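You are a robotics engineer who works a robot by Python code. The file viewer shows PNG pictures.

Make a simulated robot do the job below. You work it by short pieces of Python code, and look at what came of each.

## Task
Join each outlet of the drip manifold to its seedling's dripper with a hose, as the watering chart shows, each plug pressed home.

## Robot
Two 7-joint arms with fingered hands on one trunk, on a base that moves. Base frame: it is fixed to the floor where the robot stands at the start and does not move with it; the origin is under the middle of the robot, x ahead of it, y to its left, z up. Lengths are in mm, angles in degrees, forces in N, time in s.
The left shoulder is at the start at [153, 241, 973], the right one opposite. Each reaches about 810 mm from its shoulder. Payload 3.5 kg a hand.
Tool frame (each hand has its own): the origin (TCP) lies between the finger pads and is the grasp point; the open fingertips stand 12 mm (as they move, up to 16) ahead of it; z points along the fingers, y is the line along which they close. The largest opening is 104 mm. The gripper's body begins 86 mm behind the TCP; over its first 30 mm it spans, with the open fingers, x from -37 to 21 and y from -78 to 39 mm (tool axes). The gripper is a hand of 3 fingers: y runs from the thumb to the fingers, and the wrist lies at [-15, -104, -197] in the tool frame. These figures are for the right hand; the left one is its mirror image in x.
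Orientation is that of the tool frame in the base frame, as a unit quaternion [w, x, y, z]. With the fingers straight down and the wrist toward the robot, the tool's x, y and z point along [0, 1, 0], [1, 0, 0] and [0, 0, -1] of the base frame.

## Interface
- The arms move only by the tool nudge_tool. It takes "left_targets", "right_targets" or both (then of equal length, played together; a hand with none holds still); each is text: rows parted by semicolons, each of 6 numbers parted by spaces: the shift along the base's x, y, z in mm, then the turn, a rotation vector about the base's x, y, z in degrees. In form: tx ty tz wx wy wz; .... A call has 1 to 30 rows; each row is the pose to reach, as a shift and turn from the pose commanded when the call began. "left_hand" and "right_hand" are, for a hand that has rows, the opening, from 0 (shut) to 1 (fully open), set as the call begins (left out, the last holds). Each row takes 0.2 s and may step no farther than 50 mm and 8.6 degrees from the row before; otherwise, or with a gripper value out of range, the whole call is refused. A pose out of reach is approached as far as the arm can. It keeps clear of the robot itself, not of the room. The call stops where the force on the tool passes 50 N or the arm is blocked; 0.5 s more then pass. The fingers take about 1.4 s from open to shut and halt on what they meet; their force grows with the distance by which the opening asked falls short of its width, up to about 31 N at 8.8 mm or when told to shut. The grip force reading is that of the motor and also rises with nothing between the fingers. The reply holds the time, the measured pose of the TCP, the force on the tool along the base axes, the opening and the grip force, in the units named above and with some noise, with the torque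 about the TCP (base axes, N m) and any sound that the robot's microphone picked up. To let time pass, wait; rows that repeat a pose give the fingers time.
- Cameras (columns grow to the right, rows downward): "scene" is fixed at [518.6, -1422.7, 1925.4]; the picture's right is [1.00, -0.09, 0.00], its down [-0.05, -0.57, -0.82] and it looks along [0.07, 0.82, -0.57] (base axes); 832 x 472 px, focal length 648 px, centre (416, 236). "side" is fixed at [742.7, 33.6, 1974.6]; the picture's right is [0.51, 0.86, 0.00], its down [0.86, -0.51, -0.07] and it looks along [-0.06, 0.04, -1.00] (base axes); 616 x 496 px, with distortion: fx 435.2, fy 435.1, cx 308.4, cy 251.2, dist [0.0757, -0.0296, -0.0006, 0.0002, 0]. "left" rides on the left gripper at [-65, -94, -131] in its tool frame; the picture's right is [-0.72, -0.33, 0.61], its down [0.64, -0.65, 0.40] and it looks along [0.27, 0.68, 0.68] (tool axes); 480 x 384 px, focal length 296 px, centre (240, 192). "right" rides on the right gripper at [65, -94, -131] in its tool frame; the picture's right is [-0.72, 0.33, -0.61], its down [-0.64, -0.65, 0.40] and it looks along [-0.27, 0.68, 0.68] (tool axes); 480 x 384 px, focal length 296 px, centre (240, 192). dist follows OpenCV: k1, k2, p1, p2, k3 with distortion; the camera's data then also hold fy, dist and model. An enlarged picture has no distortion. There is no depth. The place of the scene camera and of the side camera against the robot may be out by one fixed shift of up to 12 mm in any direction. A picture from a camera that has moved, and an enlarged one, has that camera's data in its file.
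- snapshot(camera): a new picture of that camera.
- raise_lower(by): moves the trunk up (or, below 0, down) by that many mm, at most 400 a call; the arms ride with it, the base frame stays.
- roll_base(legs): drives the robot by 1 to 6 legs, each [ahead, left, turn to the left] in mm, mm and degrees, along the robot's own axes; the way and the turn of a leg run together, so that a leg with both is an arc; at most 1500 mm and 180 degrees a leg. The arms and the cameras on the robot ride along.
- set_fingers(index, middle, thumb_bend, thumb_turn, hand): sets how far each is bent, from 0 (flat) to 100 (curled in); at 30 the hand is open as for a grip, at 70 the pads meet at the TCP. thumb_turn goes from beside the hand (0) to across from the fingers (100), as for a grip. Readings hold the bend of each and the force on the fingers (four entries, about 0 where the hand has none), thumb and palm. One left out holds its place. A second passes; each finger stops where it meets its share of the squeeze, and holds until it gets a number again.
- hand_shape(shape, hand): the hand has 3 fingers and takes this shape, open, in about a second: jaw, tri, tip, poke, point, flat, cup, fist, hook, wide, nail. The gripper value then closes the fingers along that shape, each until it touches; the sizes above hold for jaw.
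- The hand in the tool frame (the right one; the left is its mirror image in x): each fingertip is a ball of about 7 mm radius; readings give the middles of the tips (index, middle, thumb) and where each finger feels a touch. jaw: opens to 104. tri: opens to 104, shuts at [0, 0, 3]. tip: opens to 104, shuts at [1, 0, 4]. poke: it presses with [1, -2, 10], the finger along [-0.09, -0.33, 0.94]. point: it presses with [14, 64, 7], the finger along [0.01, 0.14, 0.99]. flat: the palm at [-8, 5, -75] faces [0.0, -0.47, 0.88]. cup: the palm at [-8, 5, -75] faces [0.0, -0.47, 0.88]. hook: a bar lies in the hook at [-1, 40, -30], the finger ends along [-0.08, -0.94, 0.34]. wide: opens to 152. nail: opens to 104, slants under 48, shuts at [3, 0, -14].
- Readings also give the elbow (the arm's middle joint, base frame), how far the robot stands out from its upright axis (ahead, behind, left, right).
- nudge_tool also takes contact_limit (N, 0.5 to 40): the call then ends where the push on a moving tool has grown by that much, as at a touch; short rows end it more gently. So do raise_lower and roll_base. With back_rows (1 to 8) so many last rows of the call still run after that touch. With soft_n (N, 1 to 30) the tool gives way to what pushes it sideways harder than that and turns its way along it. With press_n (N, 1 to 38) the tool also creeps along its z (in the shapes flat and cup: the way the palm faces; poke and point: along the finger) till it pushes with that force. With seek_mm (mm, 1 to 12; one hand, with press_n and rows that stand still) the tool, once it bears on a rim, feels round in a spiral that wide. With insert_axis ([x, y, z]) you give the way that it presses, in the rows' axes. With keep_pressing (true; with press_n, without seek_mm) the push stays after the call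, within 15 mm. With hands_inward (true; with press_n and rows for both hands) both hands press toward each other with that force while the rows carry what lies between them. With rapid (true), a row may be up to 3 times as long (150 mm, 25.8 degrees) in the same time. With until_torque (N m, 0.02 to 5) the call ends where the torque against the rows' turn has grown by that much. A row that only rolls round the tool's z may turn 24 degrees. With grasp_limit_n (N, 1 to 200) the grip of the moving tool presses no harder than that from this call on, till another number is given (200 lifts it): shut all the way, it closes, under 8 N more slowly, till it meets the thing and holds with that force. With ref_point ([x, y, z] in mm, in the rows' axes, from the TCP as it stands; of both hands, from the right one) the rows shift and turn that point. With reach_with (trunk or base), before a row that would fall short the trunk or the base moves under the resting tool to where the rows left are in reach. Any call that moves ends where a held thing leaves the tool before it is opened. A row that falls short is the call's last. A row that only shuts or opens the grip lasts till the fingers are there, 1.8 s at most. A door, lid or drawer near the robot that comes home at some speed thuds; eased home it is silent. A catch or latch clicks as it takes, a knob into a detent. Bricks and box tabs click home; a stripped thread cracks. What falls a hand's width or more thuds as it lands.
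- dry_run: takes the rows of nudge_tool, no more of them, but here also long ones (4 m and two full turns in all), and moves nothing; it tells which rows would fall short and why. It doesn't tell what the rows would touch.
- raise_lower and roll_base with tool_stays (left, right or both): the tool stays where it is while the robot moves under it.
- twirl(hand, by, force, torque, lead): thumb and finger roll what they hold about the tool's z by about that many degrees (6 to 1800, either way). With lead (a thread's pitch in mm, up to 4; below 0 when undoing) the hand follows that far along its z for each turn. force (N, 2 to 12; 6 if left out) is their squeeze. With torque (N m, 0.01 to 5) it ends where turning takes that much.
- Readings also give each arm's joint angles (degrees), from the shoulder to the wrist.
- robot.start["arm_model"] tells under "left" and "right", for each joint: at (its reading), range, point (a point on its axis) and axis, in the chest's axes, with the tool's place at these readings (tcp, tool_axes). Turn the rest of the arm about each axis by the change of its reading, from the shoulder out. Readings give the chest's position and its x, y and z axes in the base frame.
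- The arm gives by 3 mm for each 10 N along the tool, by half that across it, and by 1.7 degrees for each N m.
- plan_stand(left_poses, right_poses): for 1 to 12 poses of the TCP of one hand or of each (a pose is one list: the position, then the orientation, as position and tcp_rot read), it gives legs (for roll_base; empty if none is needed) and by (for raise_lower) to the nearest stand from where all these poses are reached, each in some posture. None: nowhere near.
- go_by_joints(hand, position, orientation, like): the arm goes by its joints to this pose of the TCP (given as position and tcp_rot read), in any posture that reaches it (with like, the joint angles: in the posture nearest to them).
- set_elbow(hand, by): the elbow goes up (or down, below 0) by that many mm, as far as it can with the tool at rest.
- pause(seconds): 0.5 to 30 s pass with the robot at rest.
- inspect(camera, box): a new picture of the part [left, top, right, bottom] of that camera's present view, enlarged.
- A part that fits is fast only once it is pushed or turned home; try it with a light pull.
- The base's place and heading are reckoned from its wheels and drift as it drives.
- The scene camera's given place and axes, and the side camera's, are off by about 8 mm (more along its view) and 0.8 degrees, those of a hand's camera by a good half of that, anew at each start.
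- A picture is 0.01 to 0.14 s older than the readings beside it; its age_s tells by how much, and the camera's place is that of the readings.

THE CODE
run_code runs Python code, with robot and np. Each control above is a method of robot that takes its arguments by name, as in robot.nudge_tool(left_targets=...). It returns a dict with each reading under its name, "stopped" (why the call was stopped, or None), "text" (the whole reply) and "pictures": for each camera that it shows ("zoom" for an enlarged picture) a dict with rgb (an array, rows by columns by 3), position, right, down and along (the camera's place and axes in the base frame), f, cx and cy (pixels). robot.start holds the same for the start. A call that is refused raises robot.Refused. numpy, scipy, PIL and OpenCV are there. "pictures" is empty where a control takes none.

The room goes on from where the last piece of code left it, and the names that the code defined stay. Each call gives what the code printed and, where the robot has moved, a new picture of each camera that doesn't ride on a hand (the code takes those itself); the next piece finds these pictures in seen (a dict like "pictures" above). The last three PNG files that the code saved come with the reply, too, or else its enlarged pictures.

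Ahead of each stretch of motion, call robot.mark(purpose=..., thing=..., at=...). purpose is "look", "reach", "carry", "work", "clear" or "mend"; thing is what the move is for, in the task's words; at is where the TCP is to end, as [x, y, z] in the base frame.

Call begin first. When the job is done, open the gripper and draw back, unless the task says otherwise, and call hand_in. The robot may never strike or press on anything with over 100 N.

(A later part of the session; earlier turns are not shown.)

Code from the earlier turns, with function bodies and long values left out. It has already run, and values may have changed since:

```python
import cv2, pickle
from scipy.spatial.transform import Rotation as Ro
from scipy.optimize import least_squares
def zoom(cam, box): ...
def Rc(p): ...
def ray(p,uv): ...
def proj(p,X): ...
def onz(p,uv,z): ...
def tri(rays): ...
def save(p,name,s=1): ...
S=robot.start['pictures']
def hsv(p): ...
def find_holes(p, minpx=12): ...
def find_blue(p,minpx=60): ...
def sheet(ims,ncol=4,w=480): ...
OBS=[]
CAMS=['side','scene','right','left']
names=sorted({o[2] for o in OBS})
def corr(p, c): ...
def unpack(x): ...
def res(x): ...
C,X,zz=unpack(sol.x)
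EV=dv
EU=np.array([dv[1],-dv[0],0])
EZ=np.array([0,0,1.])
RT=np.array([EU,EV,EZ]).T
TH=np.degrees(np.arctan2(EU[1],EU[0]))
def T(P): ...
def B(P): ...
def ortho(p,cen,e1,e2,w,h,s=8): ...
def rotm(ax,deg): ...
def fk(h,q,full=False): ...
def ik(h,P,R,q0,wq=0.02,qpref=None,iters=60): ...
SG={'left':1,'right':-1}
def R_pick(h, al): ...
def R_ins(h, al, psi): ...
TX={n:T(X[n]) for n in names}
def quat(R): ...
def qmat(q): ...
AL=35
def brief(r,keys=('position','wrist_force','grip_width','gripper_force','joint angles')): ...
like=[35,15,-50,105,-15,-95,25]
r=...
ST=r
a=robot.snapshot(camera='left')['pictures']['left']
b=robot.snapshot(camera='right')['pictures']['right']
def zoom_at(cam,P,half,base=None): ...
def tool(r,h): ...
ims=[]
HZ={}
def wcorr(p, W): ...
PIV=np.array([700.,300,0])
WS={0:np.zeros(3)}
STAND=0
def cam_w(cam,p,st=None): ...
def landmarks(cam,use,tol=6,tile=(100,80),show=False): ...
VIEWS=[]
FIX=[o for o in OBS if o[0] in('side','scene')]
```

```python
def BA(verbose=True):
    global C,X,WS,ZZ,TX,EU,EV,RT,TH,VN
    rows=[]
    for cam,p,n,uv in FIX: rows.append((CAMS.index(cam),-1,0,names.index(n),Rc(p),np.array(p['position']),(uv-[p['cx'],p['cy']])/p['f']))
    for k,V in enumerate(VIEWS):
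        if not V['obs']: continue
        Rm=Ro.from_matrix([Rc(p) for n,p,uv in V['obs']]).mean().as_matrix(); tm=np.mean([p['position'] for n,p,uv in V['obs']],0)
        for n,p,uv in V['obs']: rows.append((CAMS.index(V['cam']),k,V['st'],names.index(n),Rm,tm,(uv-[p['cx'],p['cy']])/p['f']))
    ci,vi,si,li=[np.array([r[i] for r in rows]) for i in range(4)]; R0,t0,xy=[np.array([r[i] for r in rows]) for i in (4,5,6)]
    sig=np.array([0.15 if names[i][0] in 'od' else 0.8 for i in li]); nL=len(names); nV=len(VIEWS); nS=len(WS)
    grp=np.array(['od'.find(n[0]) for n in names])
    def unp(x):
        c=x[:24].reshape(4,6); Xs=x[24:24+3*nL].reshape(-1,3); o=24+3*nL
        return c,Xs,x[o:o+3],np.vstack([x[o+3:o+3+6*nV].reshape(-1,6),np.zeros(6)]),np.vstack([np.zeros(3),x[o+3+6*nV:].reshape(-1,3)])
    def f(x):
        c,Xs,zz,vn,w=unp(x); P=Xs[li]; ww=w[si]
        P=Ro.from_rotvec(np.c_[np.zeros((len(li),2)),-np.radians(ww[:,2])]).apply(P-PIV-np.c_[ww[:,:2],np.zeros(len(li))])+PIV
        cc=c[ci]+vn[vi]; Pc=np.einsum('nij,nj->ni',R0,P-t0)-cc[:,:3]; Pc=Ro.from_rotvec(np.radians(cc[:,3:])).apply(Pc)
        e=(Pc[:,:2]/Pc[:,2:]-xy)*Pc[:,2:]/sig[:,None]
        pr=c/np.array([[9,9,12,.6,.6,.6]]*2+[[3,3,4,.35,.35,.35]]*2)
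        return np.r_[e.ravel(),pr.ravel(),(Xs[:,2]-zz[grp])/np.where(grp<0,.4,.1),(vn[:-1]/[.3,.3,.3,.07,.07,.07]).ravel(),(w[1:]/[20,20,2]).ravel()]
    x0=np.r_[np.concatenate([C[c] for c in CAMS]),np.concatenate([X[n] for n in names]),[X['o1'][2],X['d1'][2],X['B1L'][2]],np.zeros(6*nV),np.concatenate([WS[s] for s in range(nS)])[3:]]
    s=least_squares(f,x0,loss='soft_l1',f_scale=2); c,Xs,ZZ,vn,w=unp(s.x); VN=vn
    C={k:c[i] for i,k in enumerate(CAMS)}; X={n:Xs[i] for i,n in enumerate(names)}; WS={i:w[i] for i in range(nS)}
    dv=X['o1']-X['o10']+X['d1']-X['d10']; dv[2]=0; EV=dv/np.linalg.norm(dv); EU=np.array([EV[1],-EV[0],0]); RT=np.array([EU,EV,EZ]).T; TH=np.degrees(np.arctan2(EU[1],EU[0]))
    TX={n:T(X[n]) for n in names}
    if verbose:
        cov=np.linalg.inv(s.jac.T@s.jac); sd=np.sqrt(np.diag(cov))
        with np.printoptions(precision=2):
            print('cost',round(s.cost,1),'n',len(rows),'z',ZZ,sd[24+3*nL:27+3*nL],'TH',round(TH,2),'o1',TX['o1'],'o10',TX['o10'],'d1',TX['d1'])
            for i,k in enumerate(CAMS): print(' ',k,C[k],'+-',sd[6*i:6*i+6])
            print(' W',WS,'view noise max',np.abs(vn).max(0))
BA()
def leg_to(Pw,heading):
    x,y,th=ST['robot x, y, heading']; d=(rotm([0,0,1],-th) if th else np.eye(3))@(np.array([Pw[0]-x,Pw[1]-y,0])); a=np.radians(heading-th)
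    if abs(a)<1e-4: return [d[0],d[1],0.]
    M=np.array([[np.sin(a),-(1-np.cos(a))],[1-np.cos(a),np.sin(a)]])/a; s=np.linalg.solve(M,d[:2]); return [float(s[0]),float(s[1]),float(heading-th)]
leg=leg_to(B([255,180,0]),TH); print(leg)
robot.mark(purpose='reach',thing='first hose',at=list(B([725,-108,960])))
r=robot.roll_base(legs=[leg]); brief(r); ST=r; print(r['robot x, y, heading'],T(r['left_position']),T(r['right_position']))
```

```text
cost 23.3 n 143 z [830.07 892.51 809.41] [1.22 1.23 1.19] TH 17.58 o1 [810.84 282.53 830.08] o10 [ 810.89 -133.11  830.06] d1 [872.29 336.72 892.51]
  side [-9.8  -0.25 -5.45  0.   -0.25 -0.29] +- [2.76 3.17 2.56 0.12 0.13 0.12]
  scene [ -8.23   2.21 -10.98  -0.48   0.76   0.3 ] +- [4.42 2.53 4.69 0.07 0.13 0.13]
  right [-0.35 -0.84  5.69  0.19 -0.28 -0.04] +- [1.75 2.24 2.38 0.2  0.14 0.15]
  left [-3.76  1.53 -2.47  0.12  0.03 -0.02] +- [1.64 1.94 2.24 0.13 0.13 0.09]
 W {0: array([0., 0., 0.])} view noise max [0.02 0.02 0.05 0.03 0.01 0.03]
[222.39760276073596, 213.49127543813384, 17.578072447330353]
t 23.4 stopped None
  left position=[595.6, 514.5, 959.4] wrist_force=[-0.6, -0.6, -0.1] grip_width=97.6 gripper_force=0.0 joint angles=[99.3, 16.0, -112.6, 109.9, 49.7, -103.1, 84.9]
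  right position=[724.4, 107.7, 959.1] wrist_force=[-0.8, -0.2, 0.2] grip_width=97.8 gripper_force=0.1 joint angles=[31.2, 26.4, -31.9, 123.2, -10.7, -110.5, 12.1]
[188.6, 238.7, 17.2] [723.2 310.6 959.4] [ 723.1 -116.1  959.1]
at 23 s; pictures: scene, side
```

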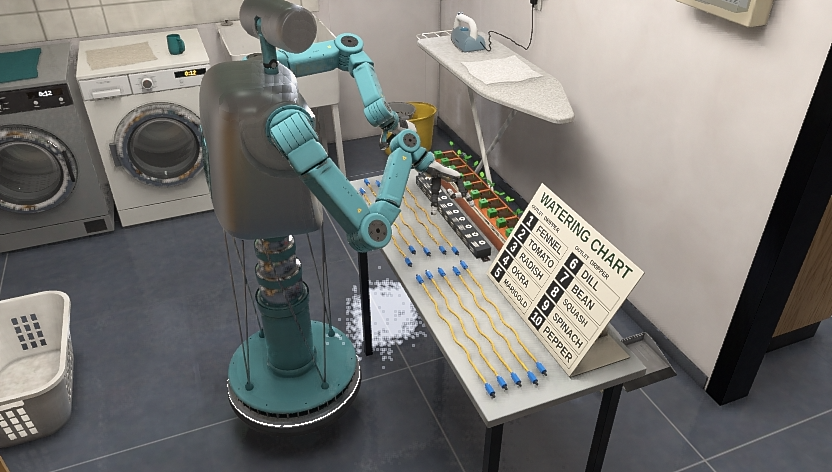

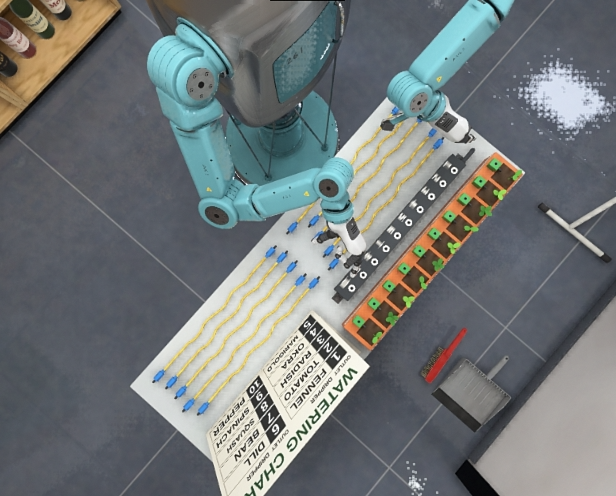

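```python
STAND=1; WS[1]=np.zeros(3)
bs=[]
for cam in ('left','right'):
    base,out=landmarks(cam,names,tol=12); bs.append(base['rgb'])
    print(cam,[(n,np.round(e,1).tolist()) for n,p,uv,e in out])
    VIEWS.append(dict(cam=cam,st=1,obs=[(n,p,uv) for n,p,uv,e in out]))
save(np.hstack(bs),'a.png')
BA()
```

```text
left [('o3', [4.0, -6.2]), ('d3', [1.8, -5.3]), ('o2', [3.3, -5.0]), ('d2', [1.5, -4.1]), ('o1', [2.8, -4.0]), ('d1', [1.3, -3.1]), ('A5L', [5.0, -3.8]), ('A4L', [5.7, -3.1])]
right [('d7', [2.6, 5.2]), ('o7', [3.5, 5.2]), ('d8', [2.1, 4.2]), ('o8', [2.9, 4.2]), ('o10', [2.2, 3.2]), ('o9', [2.5, 3.7]), ('d9', [1.7, 3.5]), ('d10', [1.5, 3.2]), ('A5R', [2.7, 3.1]), ('B4L', [1.7, 2.0]), ('B5L', [1.7, 2.2])]
cost 28.5 n 162 z [830.22 892.75 809.29] [0.99 0.97 1.04] TH 17.57 o1 [811.62 282.8  830.24] o10 [ 811.65 -132.46  830.22] d1 [872.89 337.   892.74]
  side [-10.13  -1.46  -4.45   0.07  -0.32  -0.3 ] +- [2.4  3.01 2.18 0.1  0.1  0.1 ]
  scene [-10.08   2.84  -9.13  -0.51   0.68   0.37] +- [3.94 2.26 4.05 0.06 0.1  0.11]
  right [-1.39 -1.65  5.89  0.17 -0.37 -0.01] +- [1.38 1.99 1.93 0.14 0.1  0.11]
  left [-3.79  2.11 -1.29  0.04  0.09 -0.03] +- [1.33 1.86 1.89 0.11 0.09 0.08]
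 W {0: array([0., 0., 0.]), 1: array([-0.33,  3.84, -0.07])} view noise max [0.03 0.05 0.05 0.04 0.01 0.06]
at 30 s; pictures: a.png
```

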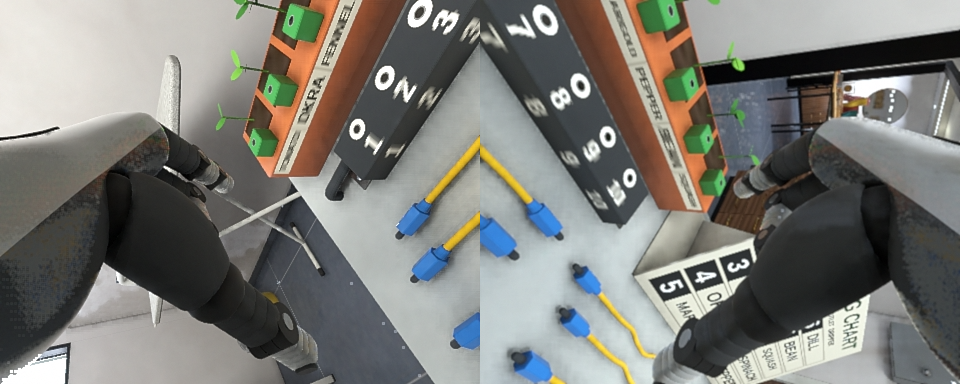

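```python
from scipy.interpolate import CubicSpline, PchipInterpolator
from scipy.spatial.transform import Slerp
def Rw(st=None):
    a=WS[STAND if st is None else st][2]; return Ro.from_euler('z',a,degrees=True).as_matrix()
def o2t(P,R=None):
    W=WS[STAND]; Pw=Rw()@(np.asarray(P,float)-PIV)+PIV+[W[0],W[1],0]
    return T(Pw) if R is None else (T(Pw),RT.T@Rw()@R)
def t2o(P,R=None):
    W=WS[STAND]; Po=Rw().T@(B(P)-PIV-[W[0],W[1],0])+PIV
    return Po if R is None else (Po,Rw().T@RT@R)
def now(h,r=None): return o2t(*tool(ST if r is None else r,h))
def mark(purpose,thing,P): robot.mark(purpose=purpose,thing=thing,at=[float(round(x,1)) for x in t2o(P)])
def path(h,wps,ts=None,start=None):
    # dense smooth path through waypoints [(P,R)] (table frame), parameter 0..1
    pts=[now(h) if start is None else start]+list(wps)
    Ps=np.array([p for p,_ in pts]); Rs=Ro.from_matrix([r for _,r in pts])
    if ts is None:
        d=np.maximum(np.linalg.norm(np.diff(Ps,axis=0),axis=1),np.degrees((Rs[1:]*Rs[:-1].inv()).magnitude())*4.5)+1e-3
        ts=np.r_[0,np.cumsum(d)]/d.sum()
    else: ts=np.r_[0,ts]
    sp=PchipInterpolator(ts,Ps); rv=PchipInterpolator(ts,(Rs*Rs[0].inv()).as_rotvec())
    return lambda s:(sp(s),(Ro.from_rotvec(rv(s))*Rs[0]).as_matrix())
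def rows_for(paths,vmax=42,wmax=8.0,nmin=2,hold=0):
    for n in range(nmin,200):
        t=np.arange(n+1)/n; a=min(.3,2.5/n)
        v=np.minimum(1,np.minimum((t[1:]+t[:-1])/2/a,(1-(t[1:]+t[:-1])/2)/a)); s=np.r_[0,np.cumsum(v)]/v.sum()
        ok=True; out={}
        for h,f in paths.items():
            P,R=f(s); r=Ro.from_matrix(R)
            if np.linalg.norm(np.diff(P,axis=0),axis=1).max()>vmax or np.degrees((r[1:]*r[:-1].inv()).magnitude()).max()>wmax: ok=False;break
            out[h]=[(P[i],R[i]) for i in range(1,n+1)]+[(P[-1],R[-1])]*hold
        if ok: return out
def txt(h,poses,start=None):
    P0,R0=t2o(*(now(h) if start is None else start)); rows=[]
    for P,R in poses:
        Po,Ro_=t2o(P,R); rows.append(' '.join(f'{x:.2f}' for x in np.r_[Po-P0,np.degrees(Ro.from_matrix(Ro_@R0.T).as_rotvec())]))
    return '; '.join(rows)
LOG=[]
def play(rows,grip=None,**kw):
    global ST
    n=len(next(iter(rows.values()))); st={h:None for h in rows}
    for i in range(0,n,30):
        a={h+'_targets':txt(h,rows[h][i:i+30],st[h]) for h in rows}
        if grip and i==0: a.update({h+'_hand':g for h,g in grip.items()})
        ST=robot.nudge_tool(**a,**kw); LOG.append(ST['text']); st={h:rows[h][min(i+29,n-1)] for h in rows}
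        if ST['stopped']: break
    return ST
def dry(rows):
    n=len(next(iter(rows.values()))); k=int(np.ceil(n/30)); idx=list(range(n-1,-1,-k))[::-1]
    return robot.dry_run(**{h+'_targets':txt(h,[rows[h][i] for i in idx]) for h in rows})['text']
def tips(h,r=None): return np.array((ST if r is None else r)[h+'_fingertips'])
def pinch(h,r=None):
    P,R=now(h,r); t=tips(h,r); return P+R@((t[0]+t[2])/2)
def show(hs=('left','right'),j=True):
    print('t',ST['time_s'],'stopped',ST['stopped'],{k:v for k,v in ST.items() if 'sound' in k or 'seek' in k})
    for h in hs: print(' ',h[0],'pinch',pinch(h),'F',T(ST[h+'_wrist_force']),'w',ST[h+'_grip_width'],'g',ST[h+'_gripper_force'],'tips',tips(h)[[0,2]].tolist(),*(['q',np.round(ST[h+'_joint angles']).astype(int).tolist()] if j else []))
ZT=ZZ[2]-6.7
def pick_pose(h,n,dz=0,off=(0,0,5.)):
    R=R_pick(h,AL); G=TX[n]+[0,-0.5*SG[h],0]; G[2]=ZT+7+dz
    return G-R@np.array(off),R
rows=rows_for({h:path(h,[pick_pose(h,n,24)]) for h,n in (('left','A5L'),('right','A5R'))},vmax=25,nmin=7)
print(len(rows['left']),dry(rows))
mark('reach','both plugs of the first hose',rows['right'][-1][0])
play(rows,grip={'left':.24,'right':.24}); show()
bs=[robot.snapshot(camera=c)['pictures'][c]['rgb'] for c in ('left','right')]; save(np.hstack(bs),'a.png',1.3)
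```

```text
7 every row is in reach
left fingertips at the last pose, as now bent (base frame): [[657.0, 536.0, 837.0], [605.0, 497.0, 882.0], [545.0, 500.0, 837.0]]
right fingertips at the last pose, as now bent (base frame): [[787.0, 130.0, 837.0], [722.0, 131.0, 882.0], [675.0, 94.0, 837.0]]
t 33.6 stopped None {}
  l pinch [729.1 317.9 834.2] F [0.8 0.1 0.5] w 23.4 g 0.1 tips [[-0.3, 16.8, 4.4], [-0.6, -21.0, 3.0]] q [86, 11, -121, 95, 38, -94, 88]
  r pinch [ 729.9 -109.1  836.3] F [ 0.   0.1 -0.6] w 25.8 g 0.0 tips [[1.5, 11.5, 2.1], [1.0, -16.0, 0.7]] q [22, 25, -36, 108, -17, -90, 22]
at 34 s; pictures: scene, side, a.png
```

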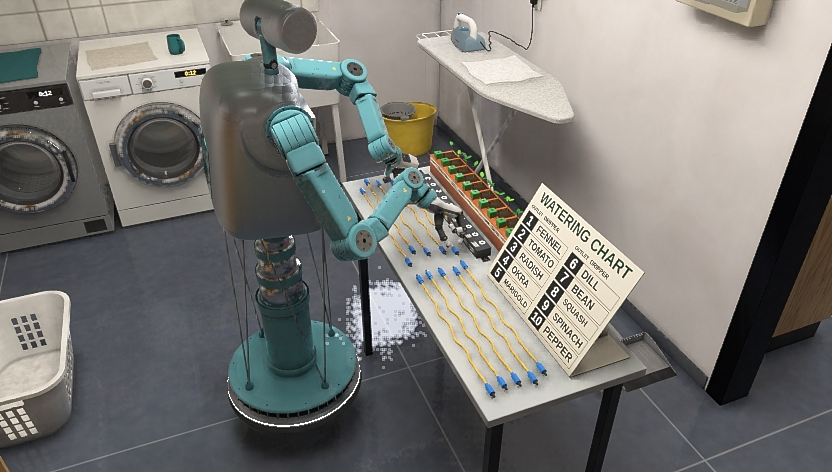

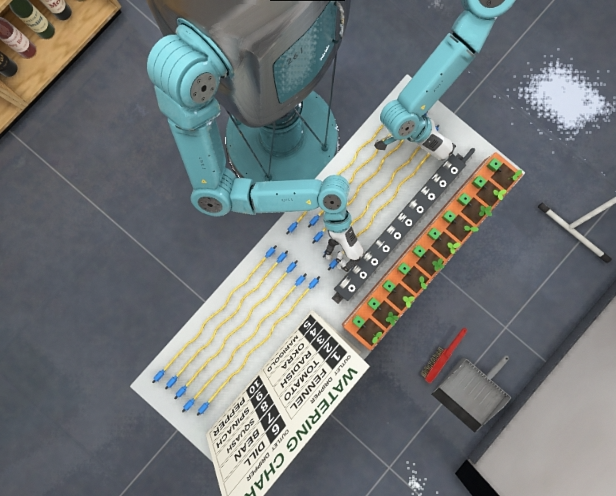

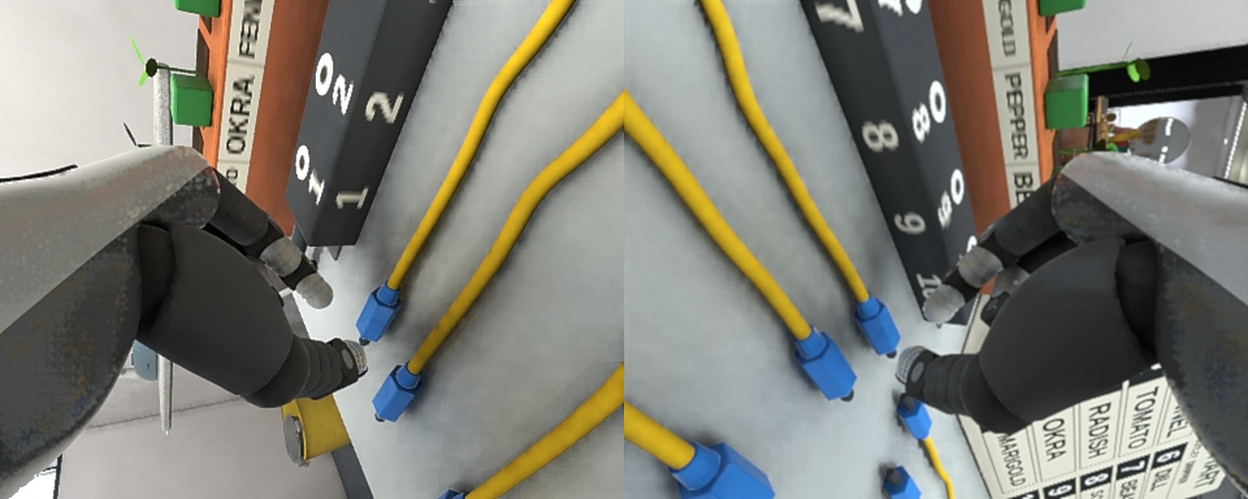

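```python
def refresh(n=4):
    global ST
    rs=[robot.snapshot(camera='left') for i in range(n)]
    if 'left_position' not in rs[0]: print('no readings',rs[0].keys()); return
    r=dict(rs[-1])
    for h in ('left','right'):
        for k in ('position','fingertips','wrist_force','ft_torque','grip_width','gripper_force'): r[h+'_'+k]=np.round(np.mean([x[h+'_'+k] for x in rs],0),2)
        r[h+'_tcp_rot']=quat(Ro.from_matrix([qmat(x[h+'_tcp_rot']) for x in rs]).mean().as_matrix())
    ST=r
refresh(); show()
for cam in ('left','right'):
    base,out=landmarks(cam,names,tol=6,tile=(120,96))
    print(cam,[(n,np.round(e,1).tolist()) for n,p,uv,e in out])
    VIEWS.append(dict(cam=cam,st=1,obs=[(n,p,uv) for n,p,uv,e in out]))
BA()
def circ(im,q,W,r=7,col=(255,0,0)):
    uv=proj(q,W)-.5; cv2.circle(im,tuple(int(x*16) for x in uv),int(16*r*q['f']/((W-q['position'])@q['along'])),col,1,cv2.LINE_AA,4)
def tipview(h,cam,half=30):
    P,R=now(h); c=B(pinch(h))
    if cam in('left','right'): base=cam_w(cam,robot.snapshot(camera=cam)['pictures'][cam])
    else: base=None
    p=zoom_at(cam,c,half,base); q=cam_w(cam,p); im=p['rgb'].copy()
    for t in tips(h)[[0,2]]: circ(im,q,B(P+R@t))
    return im
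save(sheet([tipview('left','left'),tipview('right','right'),tipview('right','scene'),tipview('right','side')],2,600),'a.png')
```

```text
no readings dict_keys(['stopped', 'text', 'taken', 'pictures'])
t 33.6 stopped None {}
  l pinch [729.1 317.9 834.2] F [0.8 0.1 0.5] w 23.4 g 0.1 tips [[-0.3, 16.8, 4.4], [-0.6, -21.0, 3.0]] q [86, 11, -121, 95, 38, -94, 88]
  r pinch [ 729.9 -109.1  836.3] F [ 0.   0.1 -0.6] w 25.8 g 0.0 tips [[1.5, 11.5, 2.1], [1.0, -16.0, 0.7]] q [22, 25, -36, 108, -17, -90, 22]
left [('o2', [0.6, 0.1]), ('o1', [0.5, 0.3]), ('A4L', [0.2, 1.2])]
right [('o8', [1.1, 1.0]), ('o9', [1.0, 1.2]), ('A4R', [0.5, 1.3]), ('A5R', [1.0, 1.3]), ('B5L', [0.5, 2.0])]
cost 33.5 n 170 z [830.61 893.   809.76] [0.96 0.95 1.  ] TH 17.55 o1 [810.89 283.2  830.62] o10 [ 810.93 -131.57  830.61] d1 [872.12 337.33 893.  ]
  side [-9.75 -2.07 -3.43  0.05 -0.3  -0.31] +- [2.38 2.99 1.98 0.1  0.1  0.1 ]
  scene [-10.5    2.    -6.56  -0.5    0.69   0.34] +- [3.94 2.21 3.61 0.06 0.1  0.1 ]
  right [-2.   -2.48  5.21  0.23 -0.38  0.03] +- [1.35 1.98 1.91 0.13 0.1  0.1 ]
  left [-4.35  2.53 -1.3   0.05  0.04 -0.05] +- [1.3  1.87 1.92 0.11 0.09 0.07]
 W {0: array([0., 0., 0.]), 1: array([-0.24,  3.89, -0.07])} view noise max [0.25 0.26 0.09 0.06 0.04 0.07]
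at 34 s; pictures: a.png
```

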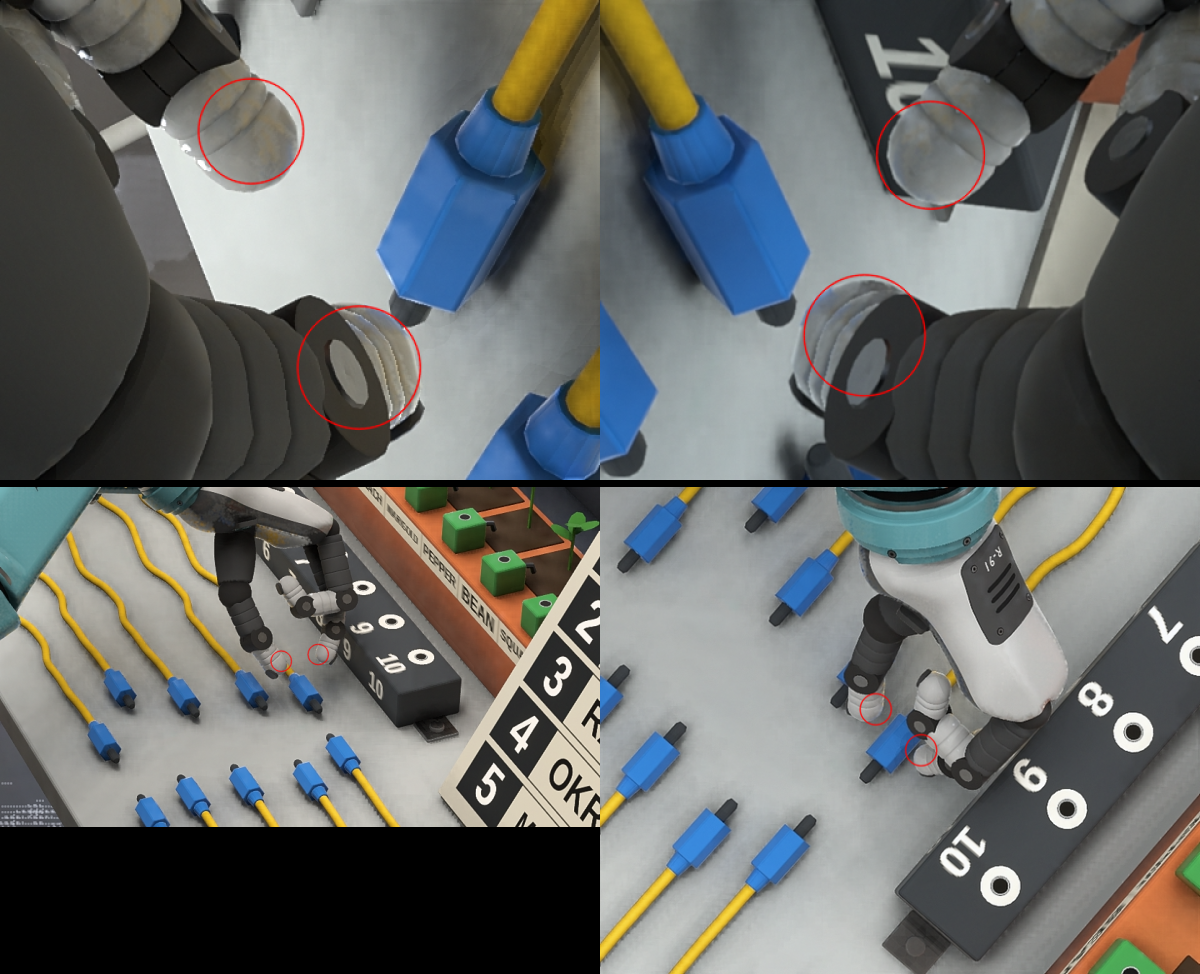

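```python
OFF={'left':np.array([-0.5,-1.6,3.6]),'right':np.array([0.5,-1.6,3.6])}
def R_pk(h,yaw=0): return Ro.from_euler('z',yaw,degrees=True).as_matrix()@R_pick(h,AL)@rotm([1,0,0],-2.0)
print(R_pk('right')@[0.3,29,1.1])
def pick_pose(h,n,dz=0,du=1.0):
    R=R_pk(h); G=TX[n]+[du,-0.5*SG[h],0]; G[2]=ZT+7+dz
    return G-R@OFF[h],R
ZT=ZZ[2]-6.7
rows=rows_for({h:path(h,[pick_pose(h,n,13),pick_pose(h,n,-1.5)]) for h,n in (('left','A5L'),('right','A5R'))},vmax=5)
mark('reach','both plugs of the first hose',rows['right'][-1][0])
play(rows,contact_limit=3); show(); print(ZT,TX['A5L'],TX['A5R']); print(ST['text'][:1500])
save(sheet([tipview('left','left'),tipview('right','right'),tipview('right','scene')],3,500),'a.png')
```

```text
[29.   0.2 -0.2]
t 35.7 stopped None {}
  l pinch [734.2 316.8 810.4] F [ 0.1 -0.3  1. ] w 23.6 g 0.0 tips [[0.7, 19.0, 4.2], [-0.6, -21.0, 3.0]] q [79, 11, -119, 91, 31, -94, 87]
  r pinch [ 735.3 -110.6  809. ] F [0.1 0.1 1.6] w 26.1 g 0.1 tips [[-0.4, 19.0, 4.1], [-0.8, -20.6, 3.1]] q [20, 25, -37, 104, -20, -84, 25]
803.0631352296715 [732.  318.7 809.8] [ 732.9 -110.6  809.7]
time_s: 35.7
left_position: [605.9, 517.7, 813.3]
left_tcp_rot: [-0.234, 0.565, 0.768, 0.191]
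left_wrist_force: [0.2, -0.2, 1.0]
left_ft_torque: [-0.01, -0.03, -0.01]
left_grip_width: 23.6
left_gripper_force: 0.0
left_shape: tip
left_bend: [60.0, 93.0, 61.0, 100.0]
left_finger forces: [0.0, 0.1, 0.0, 0.0, 0.1, 0.0]
left_fingertips: [[0.7, 19.0, 4.2], [8.9, -3.7, -47.1], [-0.6, -21.0, 3.0]]
left_joint angles: [79.4, 11.4, -118.7, 91.3, 30.9, -93.8, 87.1]
left_elbow: [431.8, 606.4, 1128.0]
right_position: [734.8, 115.1, 811.6]
right_tcp_rot: [0.25, 0.559, 0.773, -0.165]
right_wrist_force: [0.1, 0.1, 1.6]
right_ft_torque: [-0.01, 0.07, -0.03]
right_grip_width: 26.1
right_gripper_force: 0.1
right_shape: tip
right_bend: [60.0, 93.0, 61.0, 100.0]
right_finger forces: [0.0, 0.1, 0.0, 0.0, 1.6, 0.0]
right_fingertips: [[-0.4, 19.0, 4.1], [-9.0, -3.7, -46.7], [-0.8, -20.6, 3.1]]
right_touch: [-, -, [3.3, -25.0, 11.6]]
right_joint angles: [20.1, 25.0, -37.0, 103.7, -19.6, -84.3, 25.4]
right_elbow: [437.6, -48.6, 964.5]
left joints allow a turn about the tool's z of: [140.0, -80.0]
right joints allow a turn about the tool's z of: [130.0, -170.0]
trunk travel left (down, up): [-326.0, 428.0]
robot x, y, heading: [188.9, 239.1, 17.2]
stands out: [528.0, 240.0, 344.0, 426.0]
chest position: [226.0, 251.9, 1230.9]
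chest axes: [[0.9481, 0.2991, -0.108], [-0.3008, 0.9537, 0.0], [0.103, 0.0325, 0.9941]]
at 36 s; pictures: scene, side, a.png
```

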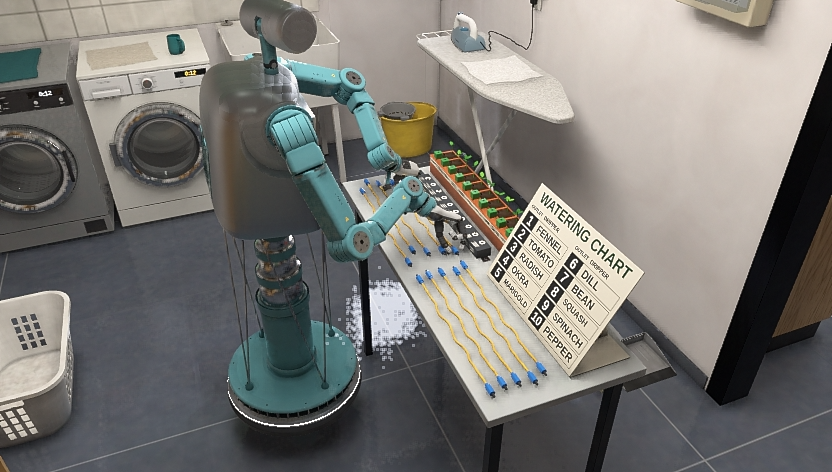

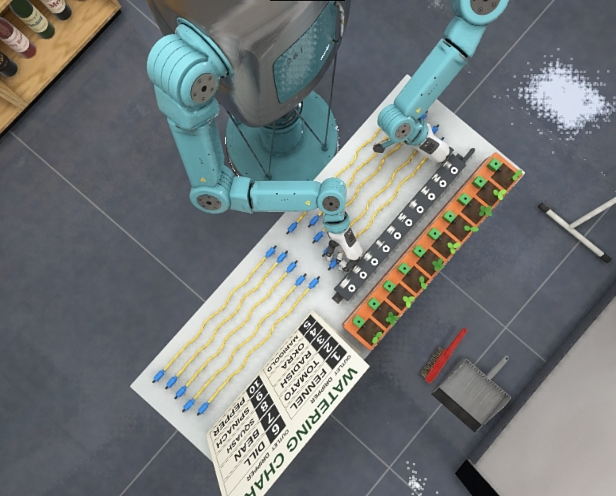

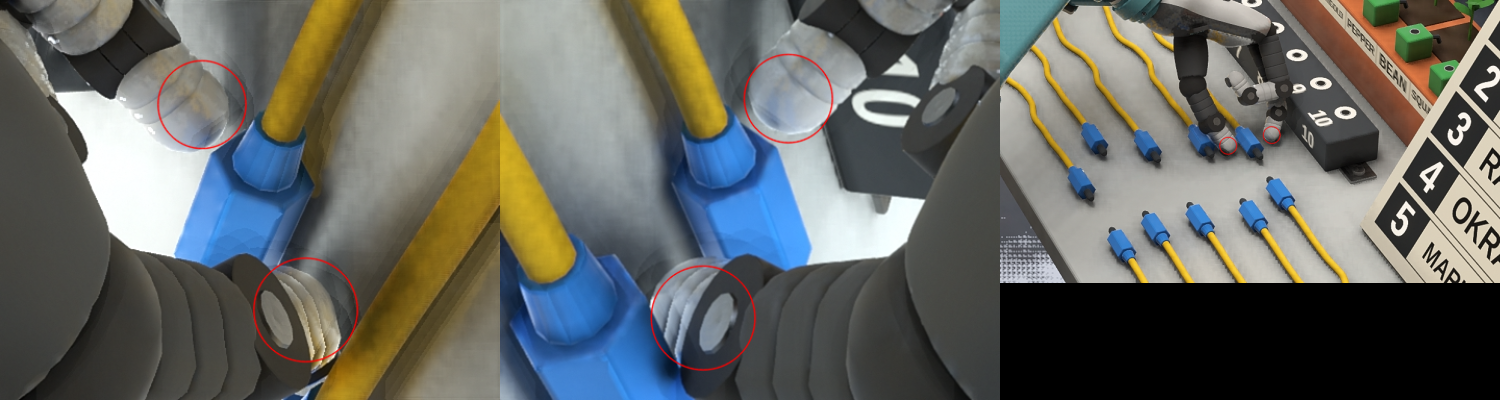

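```python
P,R=now('left')
mark('reach','both plugs of the first hose',P+[-.7,1.2,-1.8])
play({'left':[(P+[-.7,1.2,-1.8],R)]})
show(('left',),False)
def stay(hs,n): return {h:[now(h)]*n for h in hs}
play(stay(('left','right'),3),grip={'left':0,'right':0}); show(j=False)
for h in ('left','right'): print(ST.get(h+'_touch'),ST[h+'_finger forces'],ST[h+'_bend'])
save(sheet([tipview('left','left'),tipview('right','right'),tipview('right','scene')],3,500),'a.png')
```

```text
t 36.3 stopped None {}
  l pinch [734.4 318.5 808.6] F [-0.7 -0.9  2.3] w 24.7 g 0.0 tips [[0.7, 19.0, 4.2], [0.5, -20.3, 3.4]]
t 38.2 stopped None {}
  l pinch [732.1 320.  809.4] F [-0.3  0.3  2.9] w 8.2 g 31.1 tips [[-0.1, 8.7, 3.8], [2.2, -14.5, 1.6]]
  r pinch [ 737.6 -109.9  809. ] F [ 0.9 -0.3  0.4] w 12.0 g 14.0 tips [[1.1, 13.5, 4.2], [-0.5, -10.2, 1.8]]
[[-2.1, 6.5, 4.9], None, [1.8, -9.0, 3.3]] [30.6, 0.1, 0.0, 0.1, 27.6, 0.1] [68.0, 99.0, 64.0, 100.0]
[[0.4, 8.5, 4.0], None, [-0.1, -6.2, 3.9]] [12.5, 0.0, 0.0, 0.0, 12.1, 0.0] [65.0, 98.0, 67.0, 100.0]
at 38 s; pictures: scene, side, a.png
```

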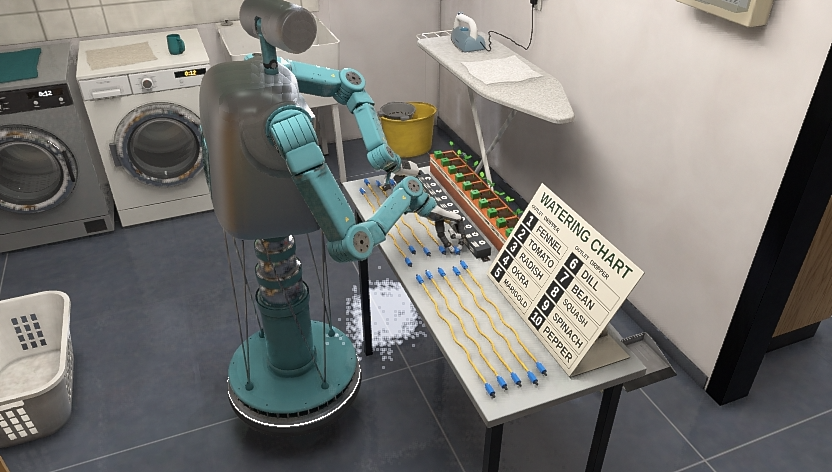

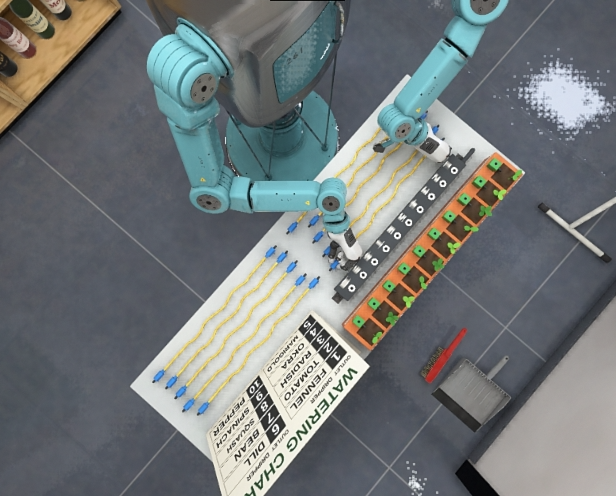

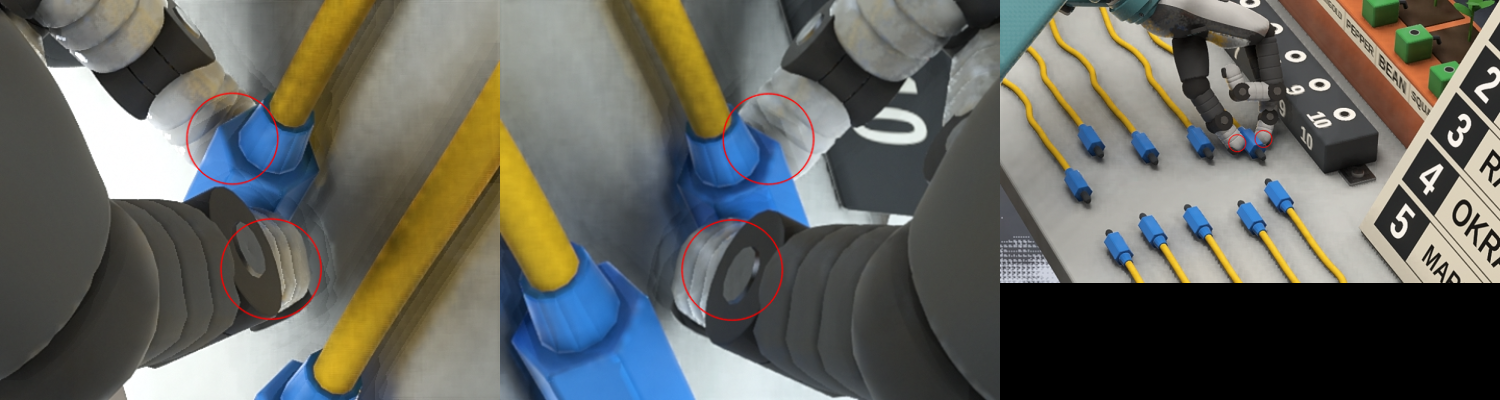

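```python
HOLD={}
def set_hold(h):
    P,R=now(h); t=tips(h); G=(t[0]+t[2])/2
    tc=ST.get(h+'_touch')
    if tc and tc[0] is not None and tc[2] is not None: G=(G+(np.array(tc[0])+np.array(tc[2]))/2)/2
    ax=R.T@np.array([0,SG[h],0.]); HOLD[h]=dict(sh=G+14.5*ax,ax=ax,x=R.T@np.array([1.,0,0]))   # shoulder centre, axis, corner direction (tool frame)
def Rz(a): return Ro.from_euler('z',a,degrees=True).as_matrix()
def R_up(h,psi):
    R=Rz(SG[h]*(90-psi))@rotm([1,0,0],-SG[h]*90)@R_pk(h); a=R@HOLD[h]['ax']; k=np.cross(a,[0,0,-1.])
    return Ro.from_rotvec(k/max(np.linalg.norm(k),1e-9)*np.arctan2(np.linalg.norm(k),-a[2])).as_matrix()@R
def tip_pose(h,Pt,psi):
    R=R_up(h,psi); return np.asarray(Pt,float)-R@(HOLD[h]['sh']+11*HOLD[h]['ax']),R
def tip_now(h):
    P,R=now(h); return P+R@(HOLD[h]['sh']+11*HOLD[h]['ax'])
for h in ('left','right'): set_hold(h); print(h,HOLD[h])
def rmid(R0,R1,s): return Slerp([0,1],Ro.from_matrix([R0,R1]))(s).as_matrix()
Pl,Rl=now('left'); Pr,Rr=now('right')
El=tip_pose('left',[760,455,925],45); Er=tip_pose('right',TX['o2']+[-25,-10,50],30)
pl=path('left',[(Pl+[0,-3,35],Rl),(Pl+[5,20,110],rmid(Rl,El[1],.35)),El],ts=[.15,.45,1])
pr=path('right',[(Pr+[0,6,35],Rr),(Pr+[5,80,115],rmid(Rr,Er[1],.35)),Er],ts=[.15,.45,1])
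rows=rows_for({'left':pl,'right':pr},vmax=36); print(len(rows['left']),[round(np.linalg.norm(a[0]-b[0])) for a,b in zip(rows['left'],rows['right'])])
print(dry(rows))
```

```text
left {'sh': array([12.3, -2.3, 11.7]), 'ax': array([ 0.8, -0. ,  0.6]), 'x': array([-0.,  1.,  0.])}
right {'sh': array([-11.7,   1.1,  11.8]), 'ax': array([-0.8, -0. ,  0.6]), 'x': array([-0.,  1.,  0.])}
23 [425, 424, 421, 418, 414, 408, 400, 391, 381, 371, 361, 350, 340, 329, 318, 307, 295, 284, 272, 259, 247, 239, 237]
every row is in reach
left fingertips at the last pose, as now bent (base frame): [[593.0, 667.0, 951.0], [538.0, 680.0, 977.0], [580.0, 648.0, 949.0]]
right fingertips at the last pose, as now bent (base frame): [[689.0, 443.0, 907.0], [640.0, 415.0, 932.0], [670.0, 458.0, 907.0]]
at 38 s; pictures: scene, side
```

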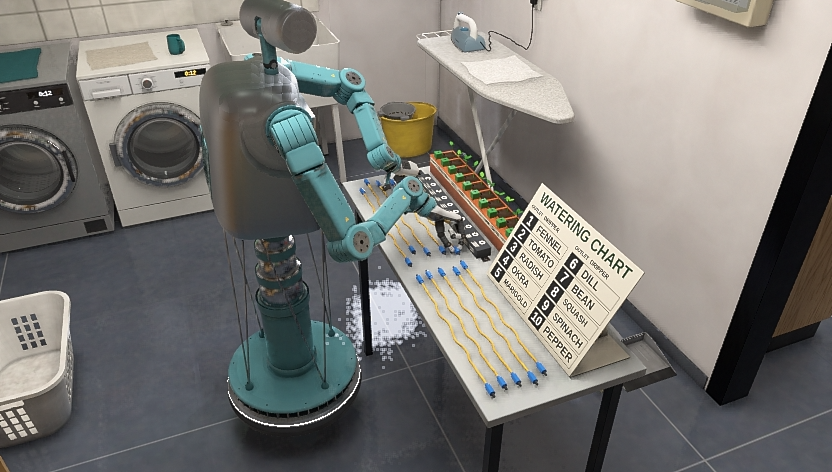

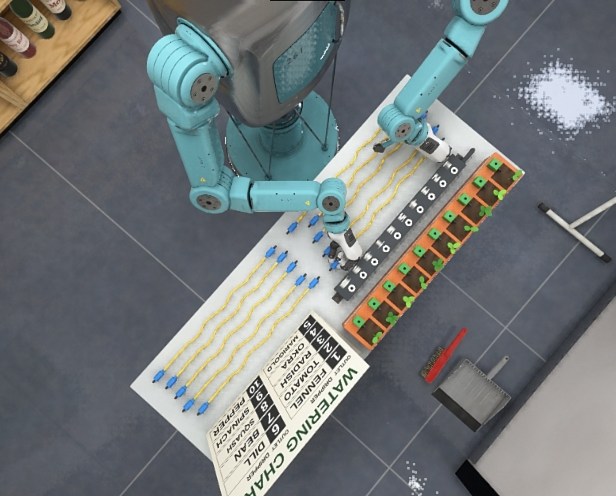

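```python
mark('carry','hose for outlet 2 and TOMATO',Er[0])
play(rows); show()
for h in ('left','right'): print(ST.get(h+'_touch'),ST[h+'_finger forces'],tip_now(h))
def plug_pts(sh,ax,x):
    x=x-ax*(x@ax); x=x/np.linalg.norm(x); y=np.cross(ax,x); L=[]
    def ring(s,r,n): return np.array([sh+s*ax+r*(np.cos(a)*x+np.sin(a)*y) for a in np.arange(n)*2*np.pi/n])
    return dict(b0=ring(0,7.6,6),b1=ring(-24,7.6,6),c0=ring(-24,4.6,16),c1=ring(-32,3.6,16),s0=ring(0,3,16),s1=ring(9,3,16),s2=ring(11,1.9,16))
def draw_plug(im,q,sh,ax,x,col=(255,0,0)):
    pp={k:proj(q,v)-.5 for k,v in plug_pts(sh,ax,x).items()}
    for ks in (('b0','b1'),('c0','c1'),('s0','s1','s2')):
        hull=cv2.convexHull((np.vstack([pp[k] for k in ks])*16).astype(np.int32)); cv2.polylines(im,[hull],True,col,1,cv2.LINE_AA,4)
def zoom_c(cam,Pw,half):
    base=cam_w(cam,robot.snapshot(camera=cam)['pictures'][cam]) if cam in('left','right') else corr(S[cam],C[cam])
    if (Pw-base['position'])@base['along']<20: return None
    uv=proj(base,Pw); hh,ww=base['rgb'].shape[:2]
    if not(5<uv[0]<ww-5 and 5<uv[1]<hh-5): return None
    return zoom_at(cam,Pw,half,base)
def crop(im,q,Pw,half,size=400):
    uv=proj(q,Pw); r=half*q['f']/((Pw-q['position'])@q['along']); s=size/(2*r)
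    M=np.array([[s,0,size/2-s*uv[0]+.5*s-.5],[0,s,size/2-s*uv[1]+.5*s-.5]]); out=cv2.warpAffine(im,M,(size,size),flags=cv2.INTER_CUBIC)
    q2=dict(q); q2['f']=q['f']*s; q2['cx']=size/2+(q['cx']-uv[0])*s; q2['cy']=size/2+(q['cy']-uv[1])*s; q2['rgb']=out
    return q2
def view(cam,Pt,half,size=400):
    Pw=B(Pt); p=zoom_c(cam,Pw,half)
    if p is None: return None
    return crop(p['rgb'],cam_w(cam,p),Pw,half,size)
def plugview(h,cams,half=32,size=400,sock=None):
    P,R=now(h); Hh=HOLD[h]; ims=[]
    for cam in cams:
        q=view(cam,P+R@(Hh['sh']-8*Hh['ax']),half,size)
        if q is None: continue
        im=q['rgb'].copy(); draw_plug(im,q,B(P+R@Hh['sh']),B(R@Hh['ax']),B(R@Hh['x']))
        if sock: cv2.drawMarker(im,tuple(int(x) for x in proj(q,X[sock])),(255,0,255),cv2.MARKER_CROSS,12,1)
        ims.append(im)
    return ims
save(sheet(plugview('right',['right','scene','side'])+plugview('left',['left','scene','side']),3,400),'a.png')
save(sheet([view('scene',[780,330,880],190,600)['rgb'],view('side',[780,330,880],190,600)['rgb']],2,600),'b.png')
```

```text
t 43.4 stopped None {}
  l pinch [760.3 453.1 952.6] F [0.2 0.  0.2] w 11.3 g 14.5 tips [[-3.3, 9.9, 3.7], [-1.0, -13.1, 2.0]] q [67, 74, -97, 126, -11, -52, 165]
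  r pinch [786.7 229.2 906.7] F [ 0.1 -0.7 -1. ] w 11.3 g 13.7 tips [[1.1, 13.5, 4.2], [0.6, -10.9, 3.3]] q [32, -7, -62, 86, -42, -87, 140]
[[-2.6, 5.8, 4.4], None, [-0.7, -8.6, 3.8]] [11.7, 0.0, 0.0, 0.0, 11.8, 0.1] [759.3 453.6 924.6]
[[1.3, 8.9, 4.3], None, [0.9, -5.3, 4.4]] [11.8, 0.0, 0.0, 0.1, 11.8, 0.0] [786.3 228.8 880.8]
at 44 s; pictures: scene, side, a.png, b.png
```

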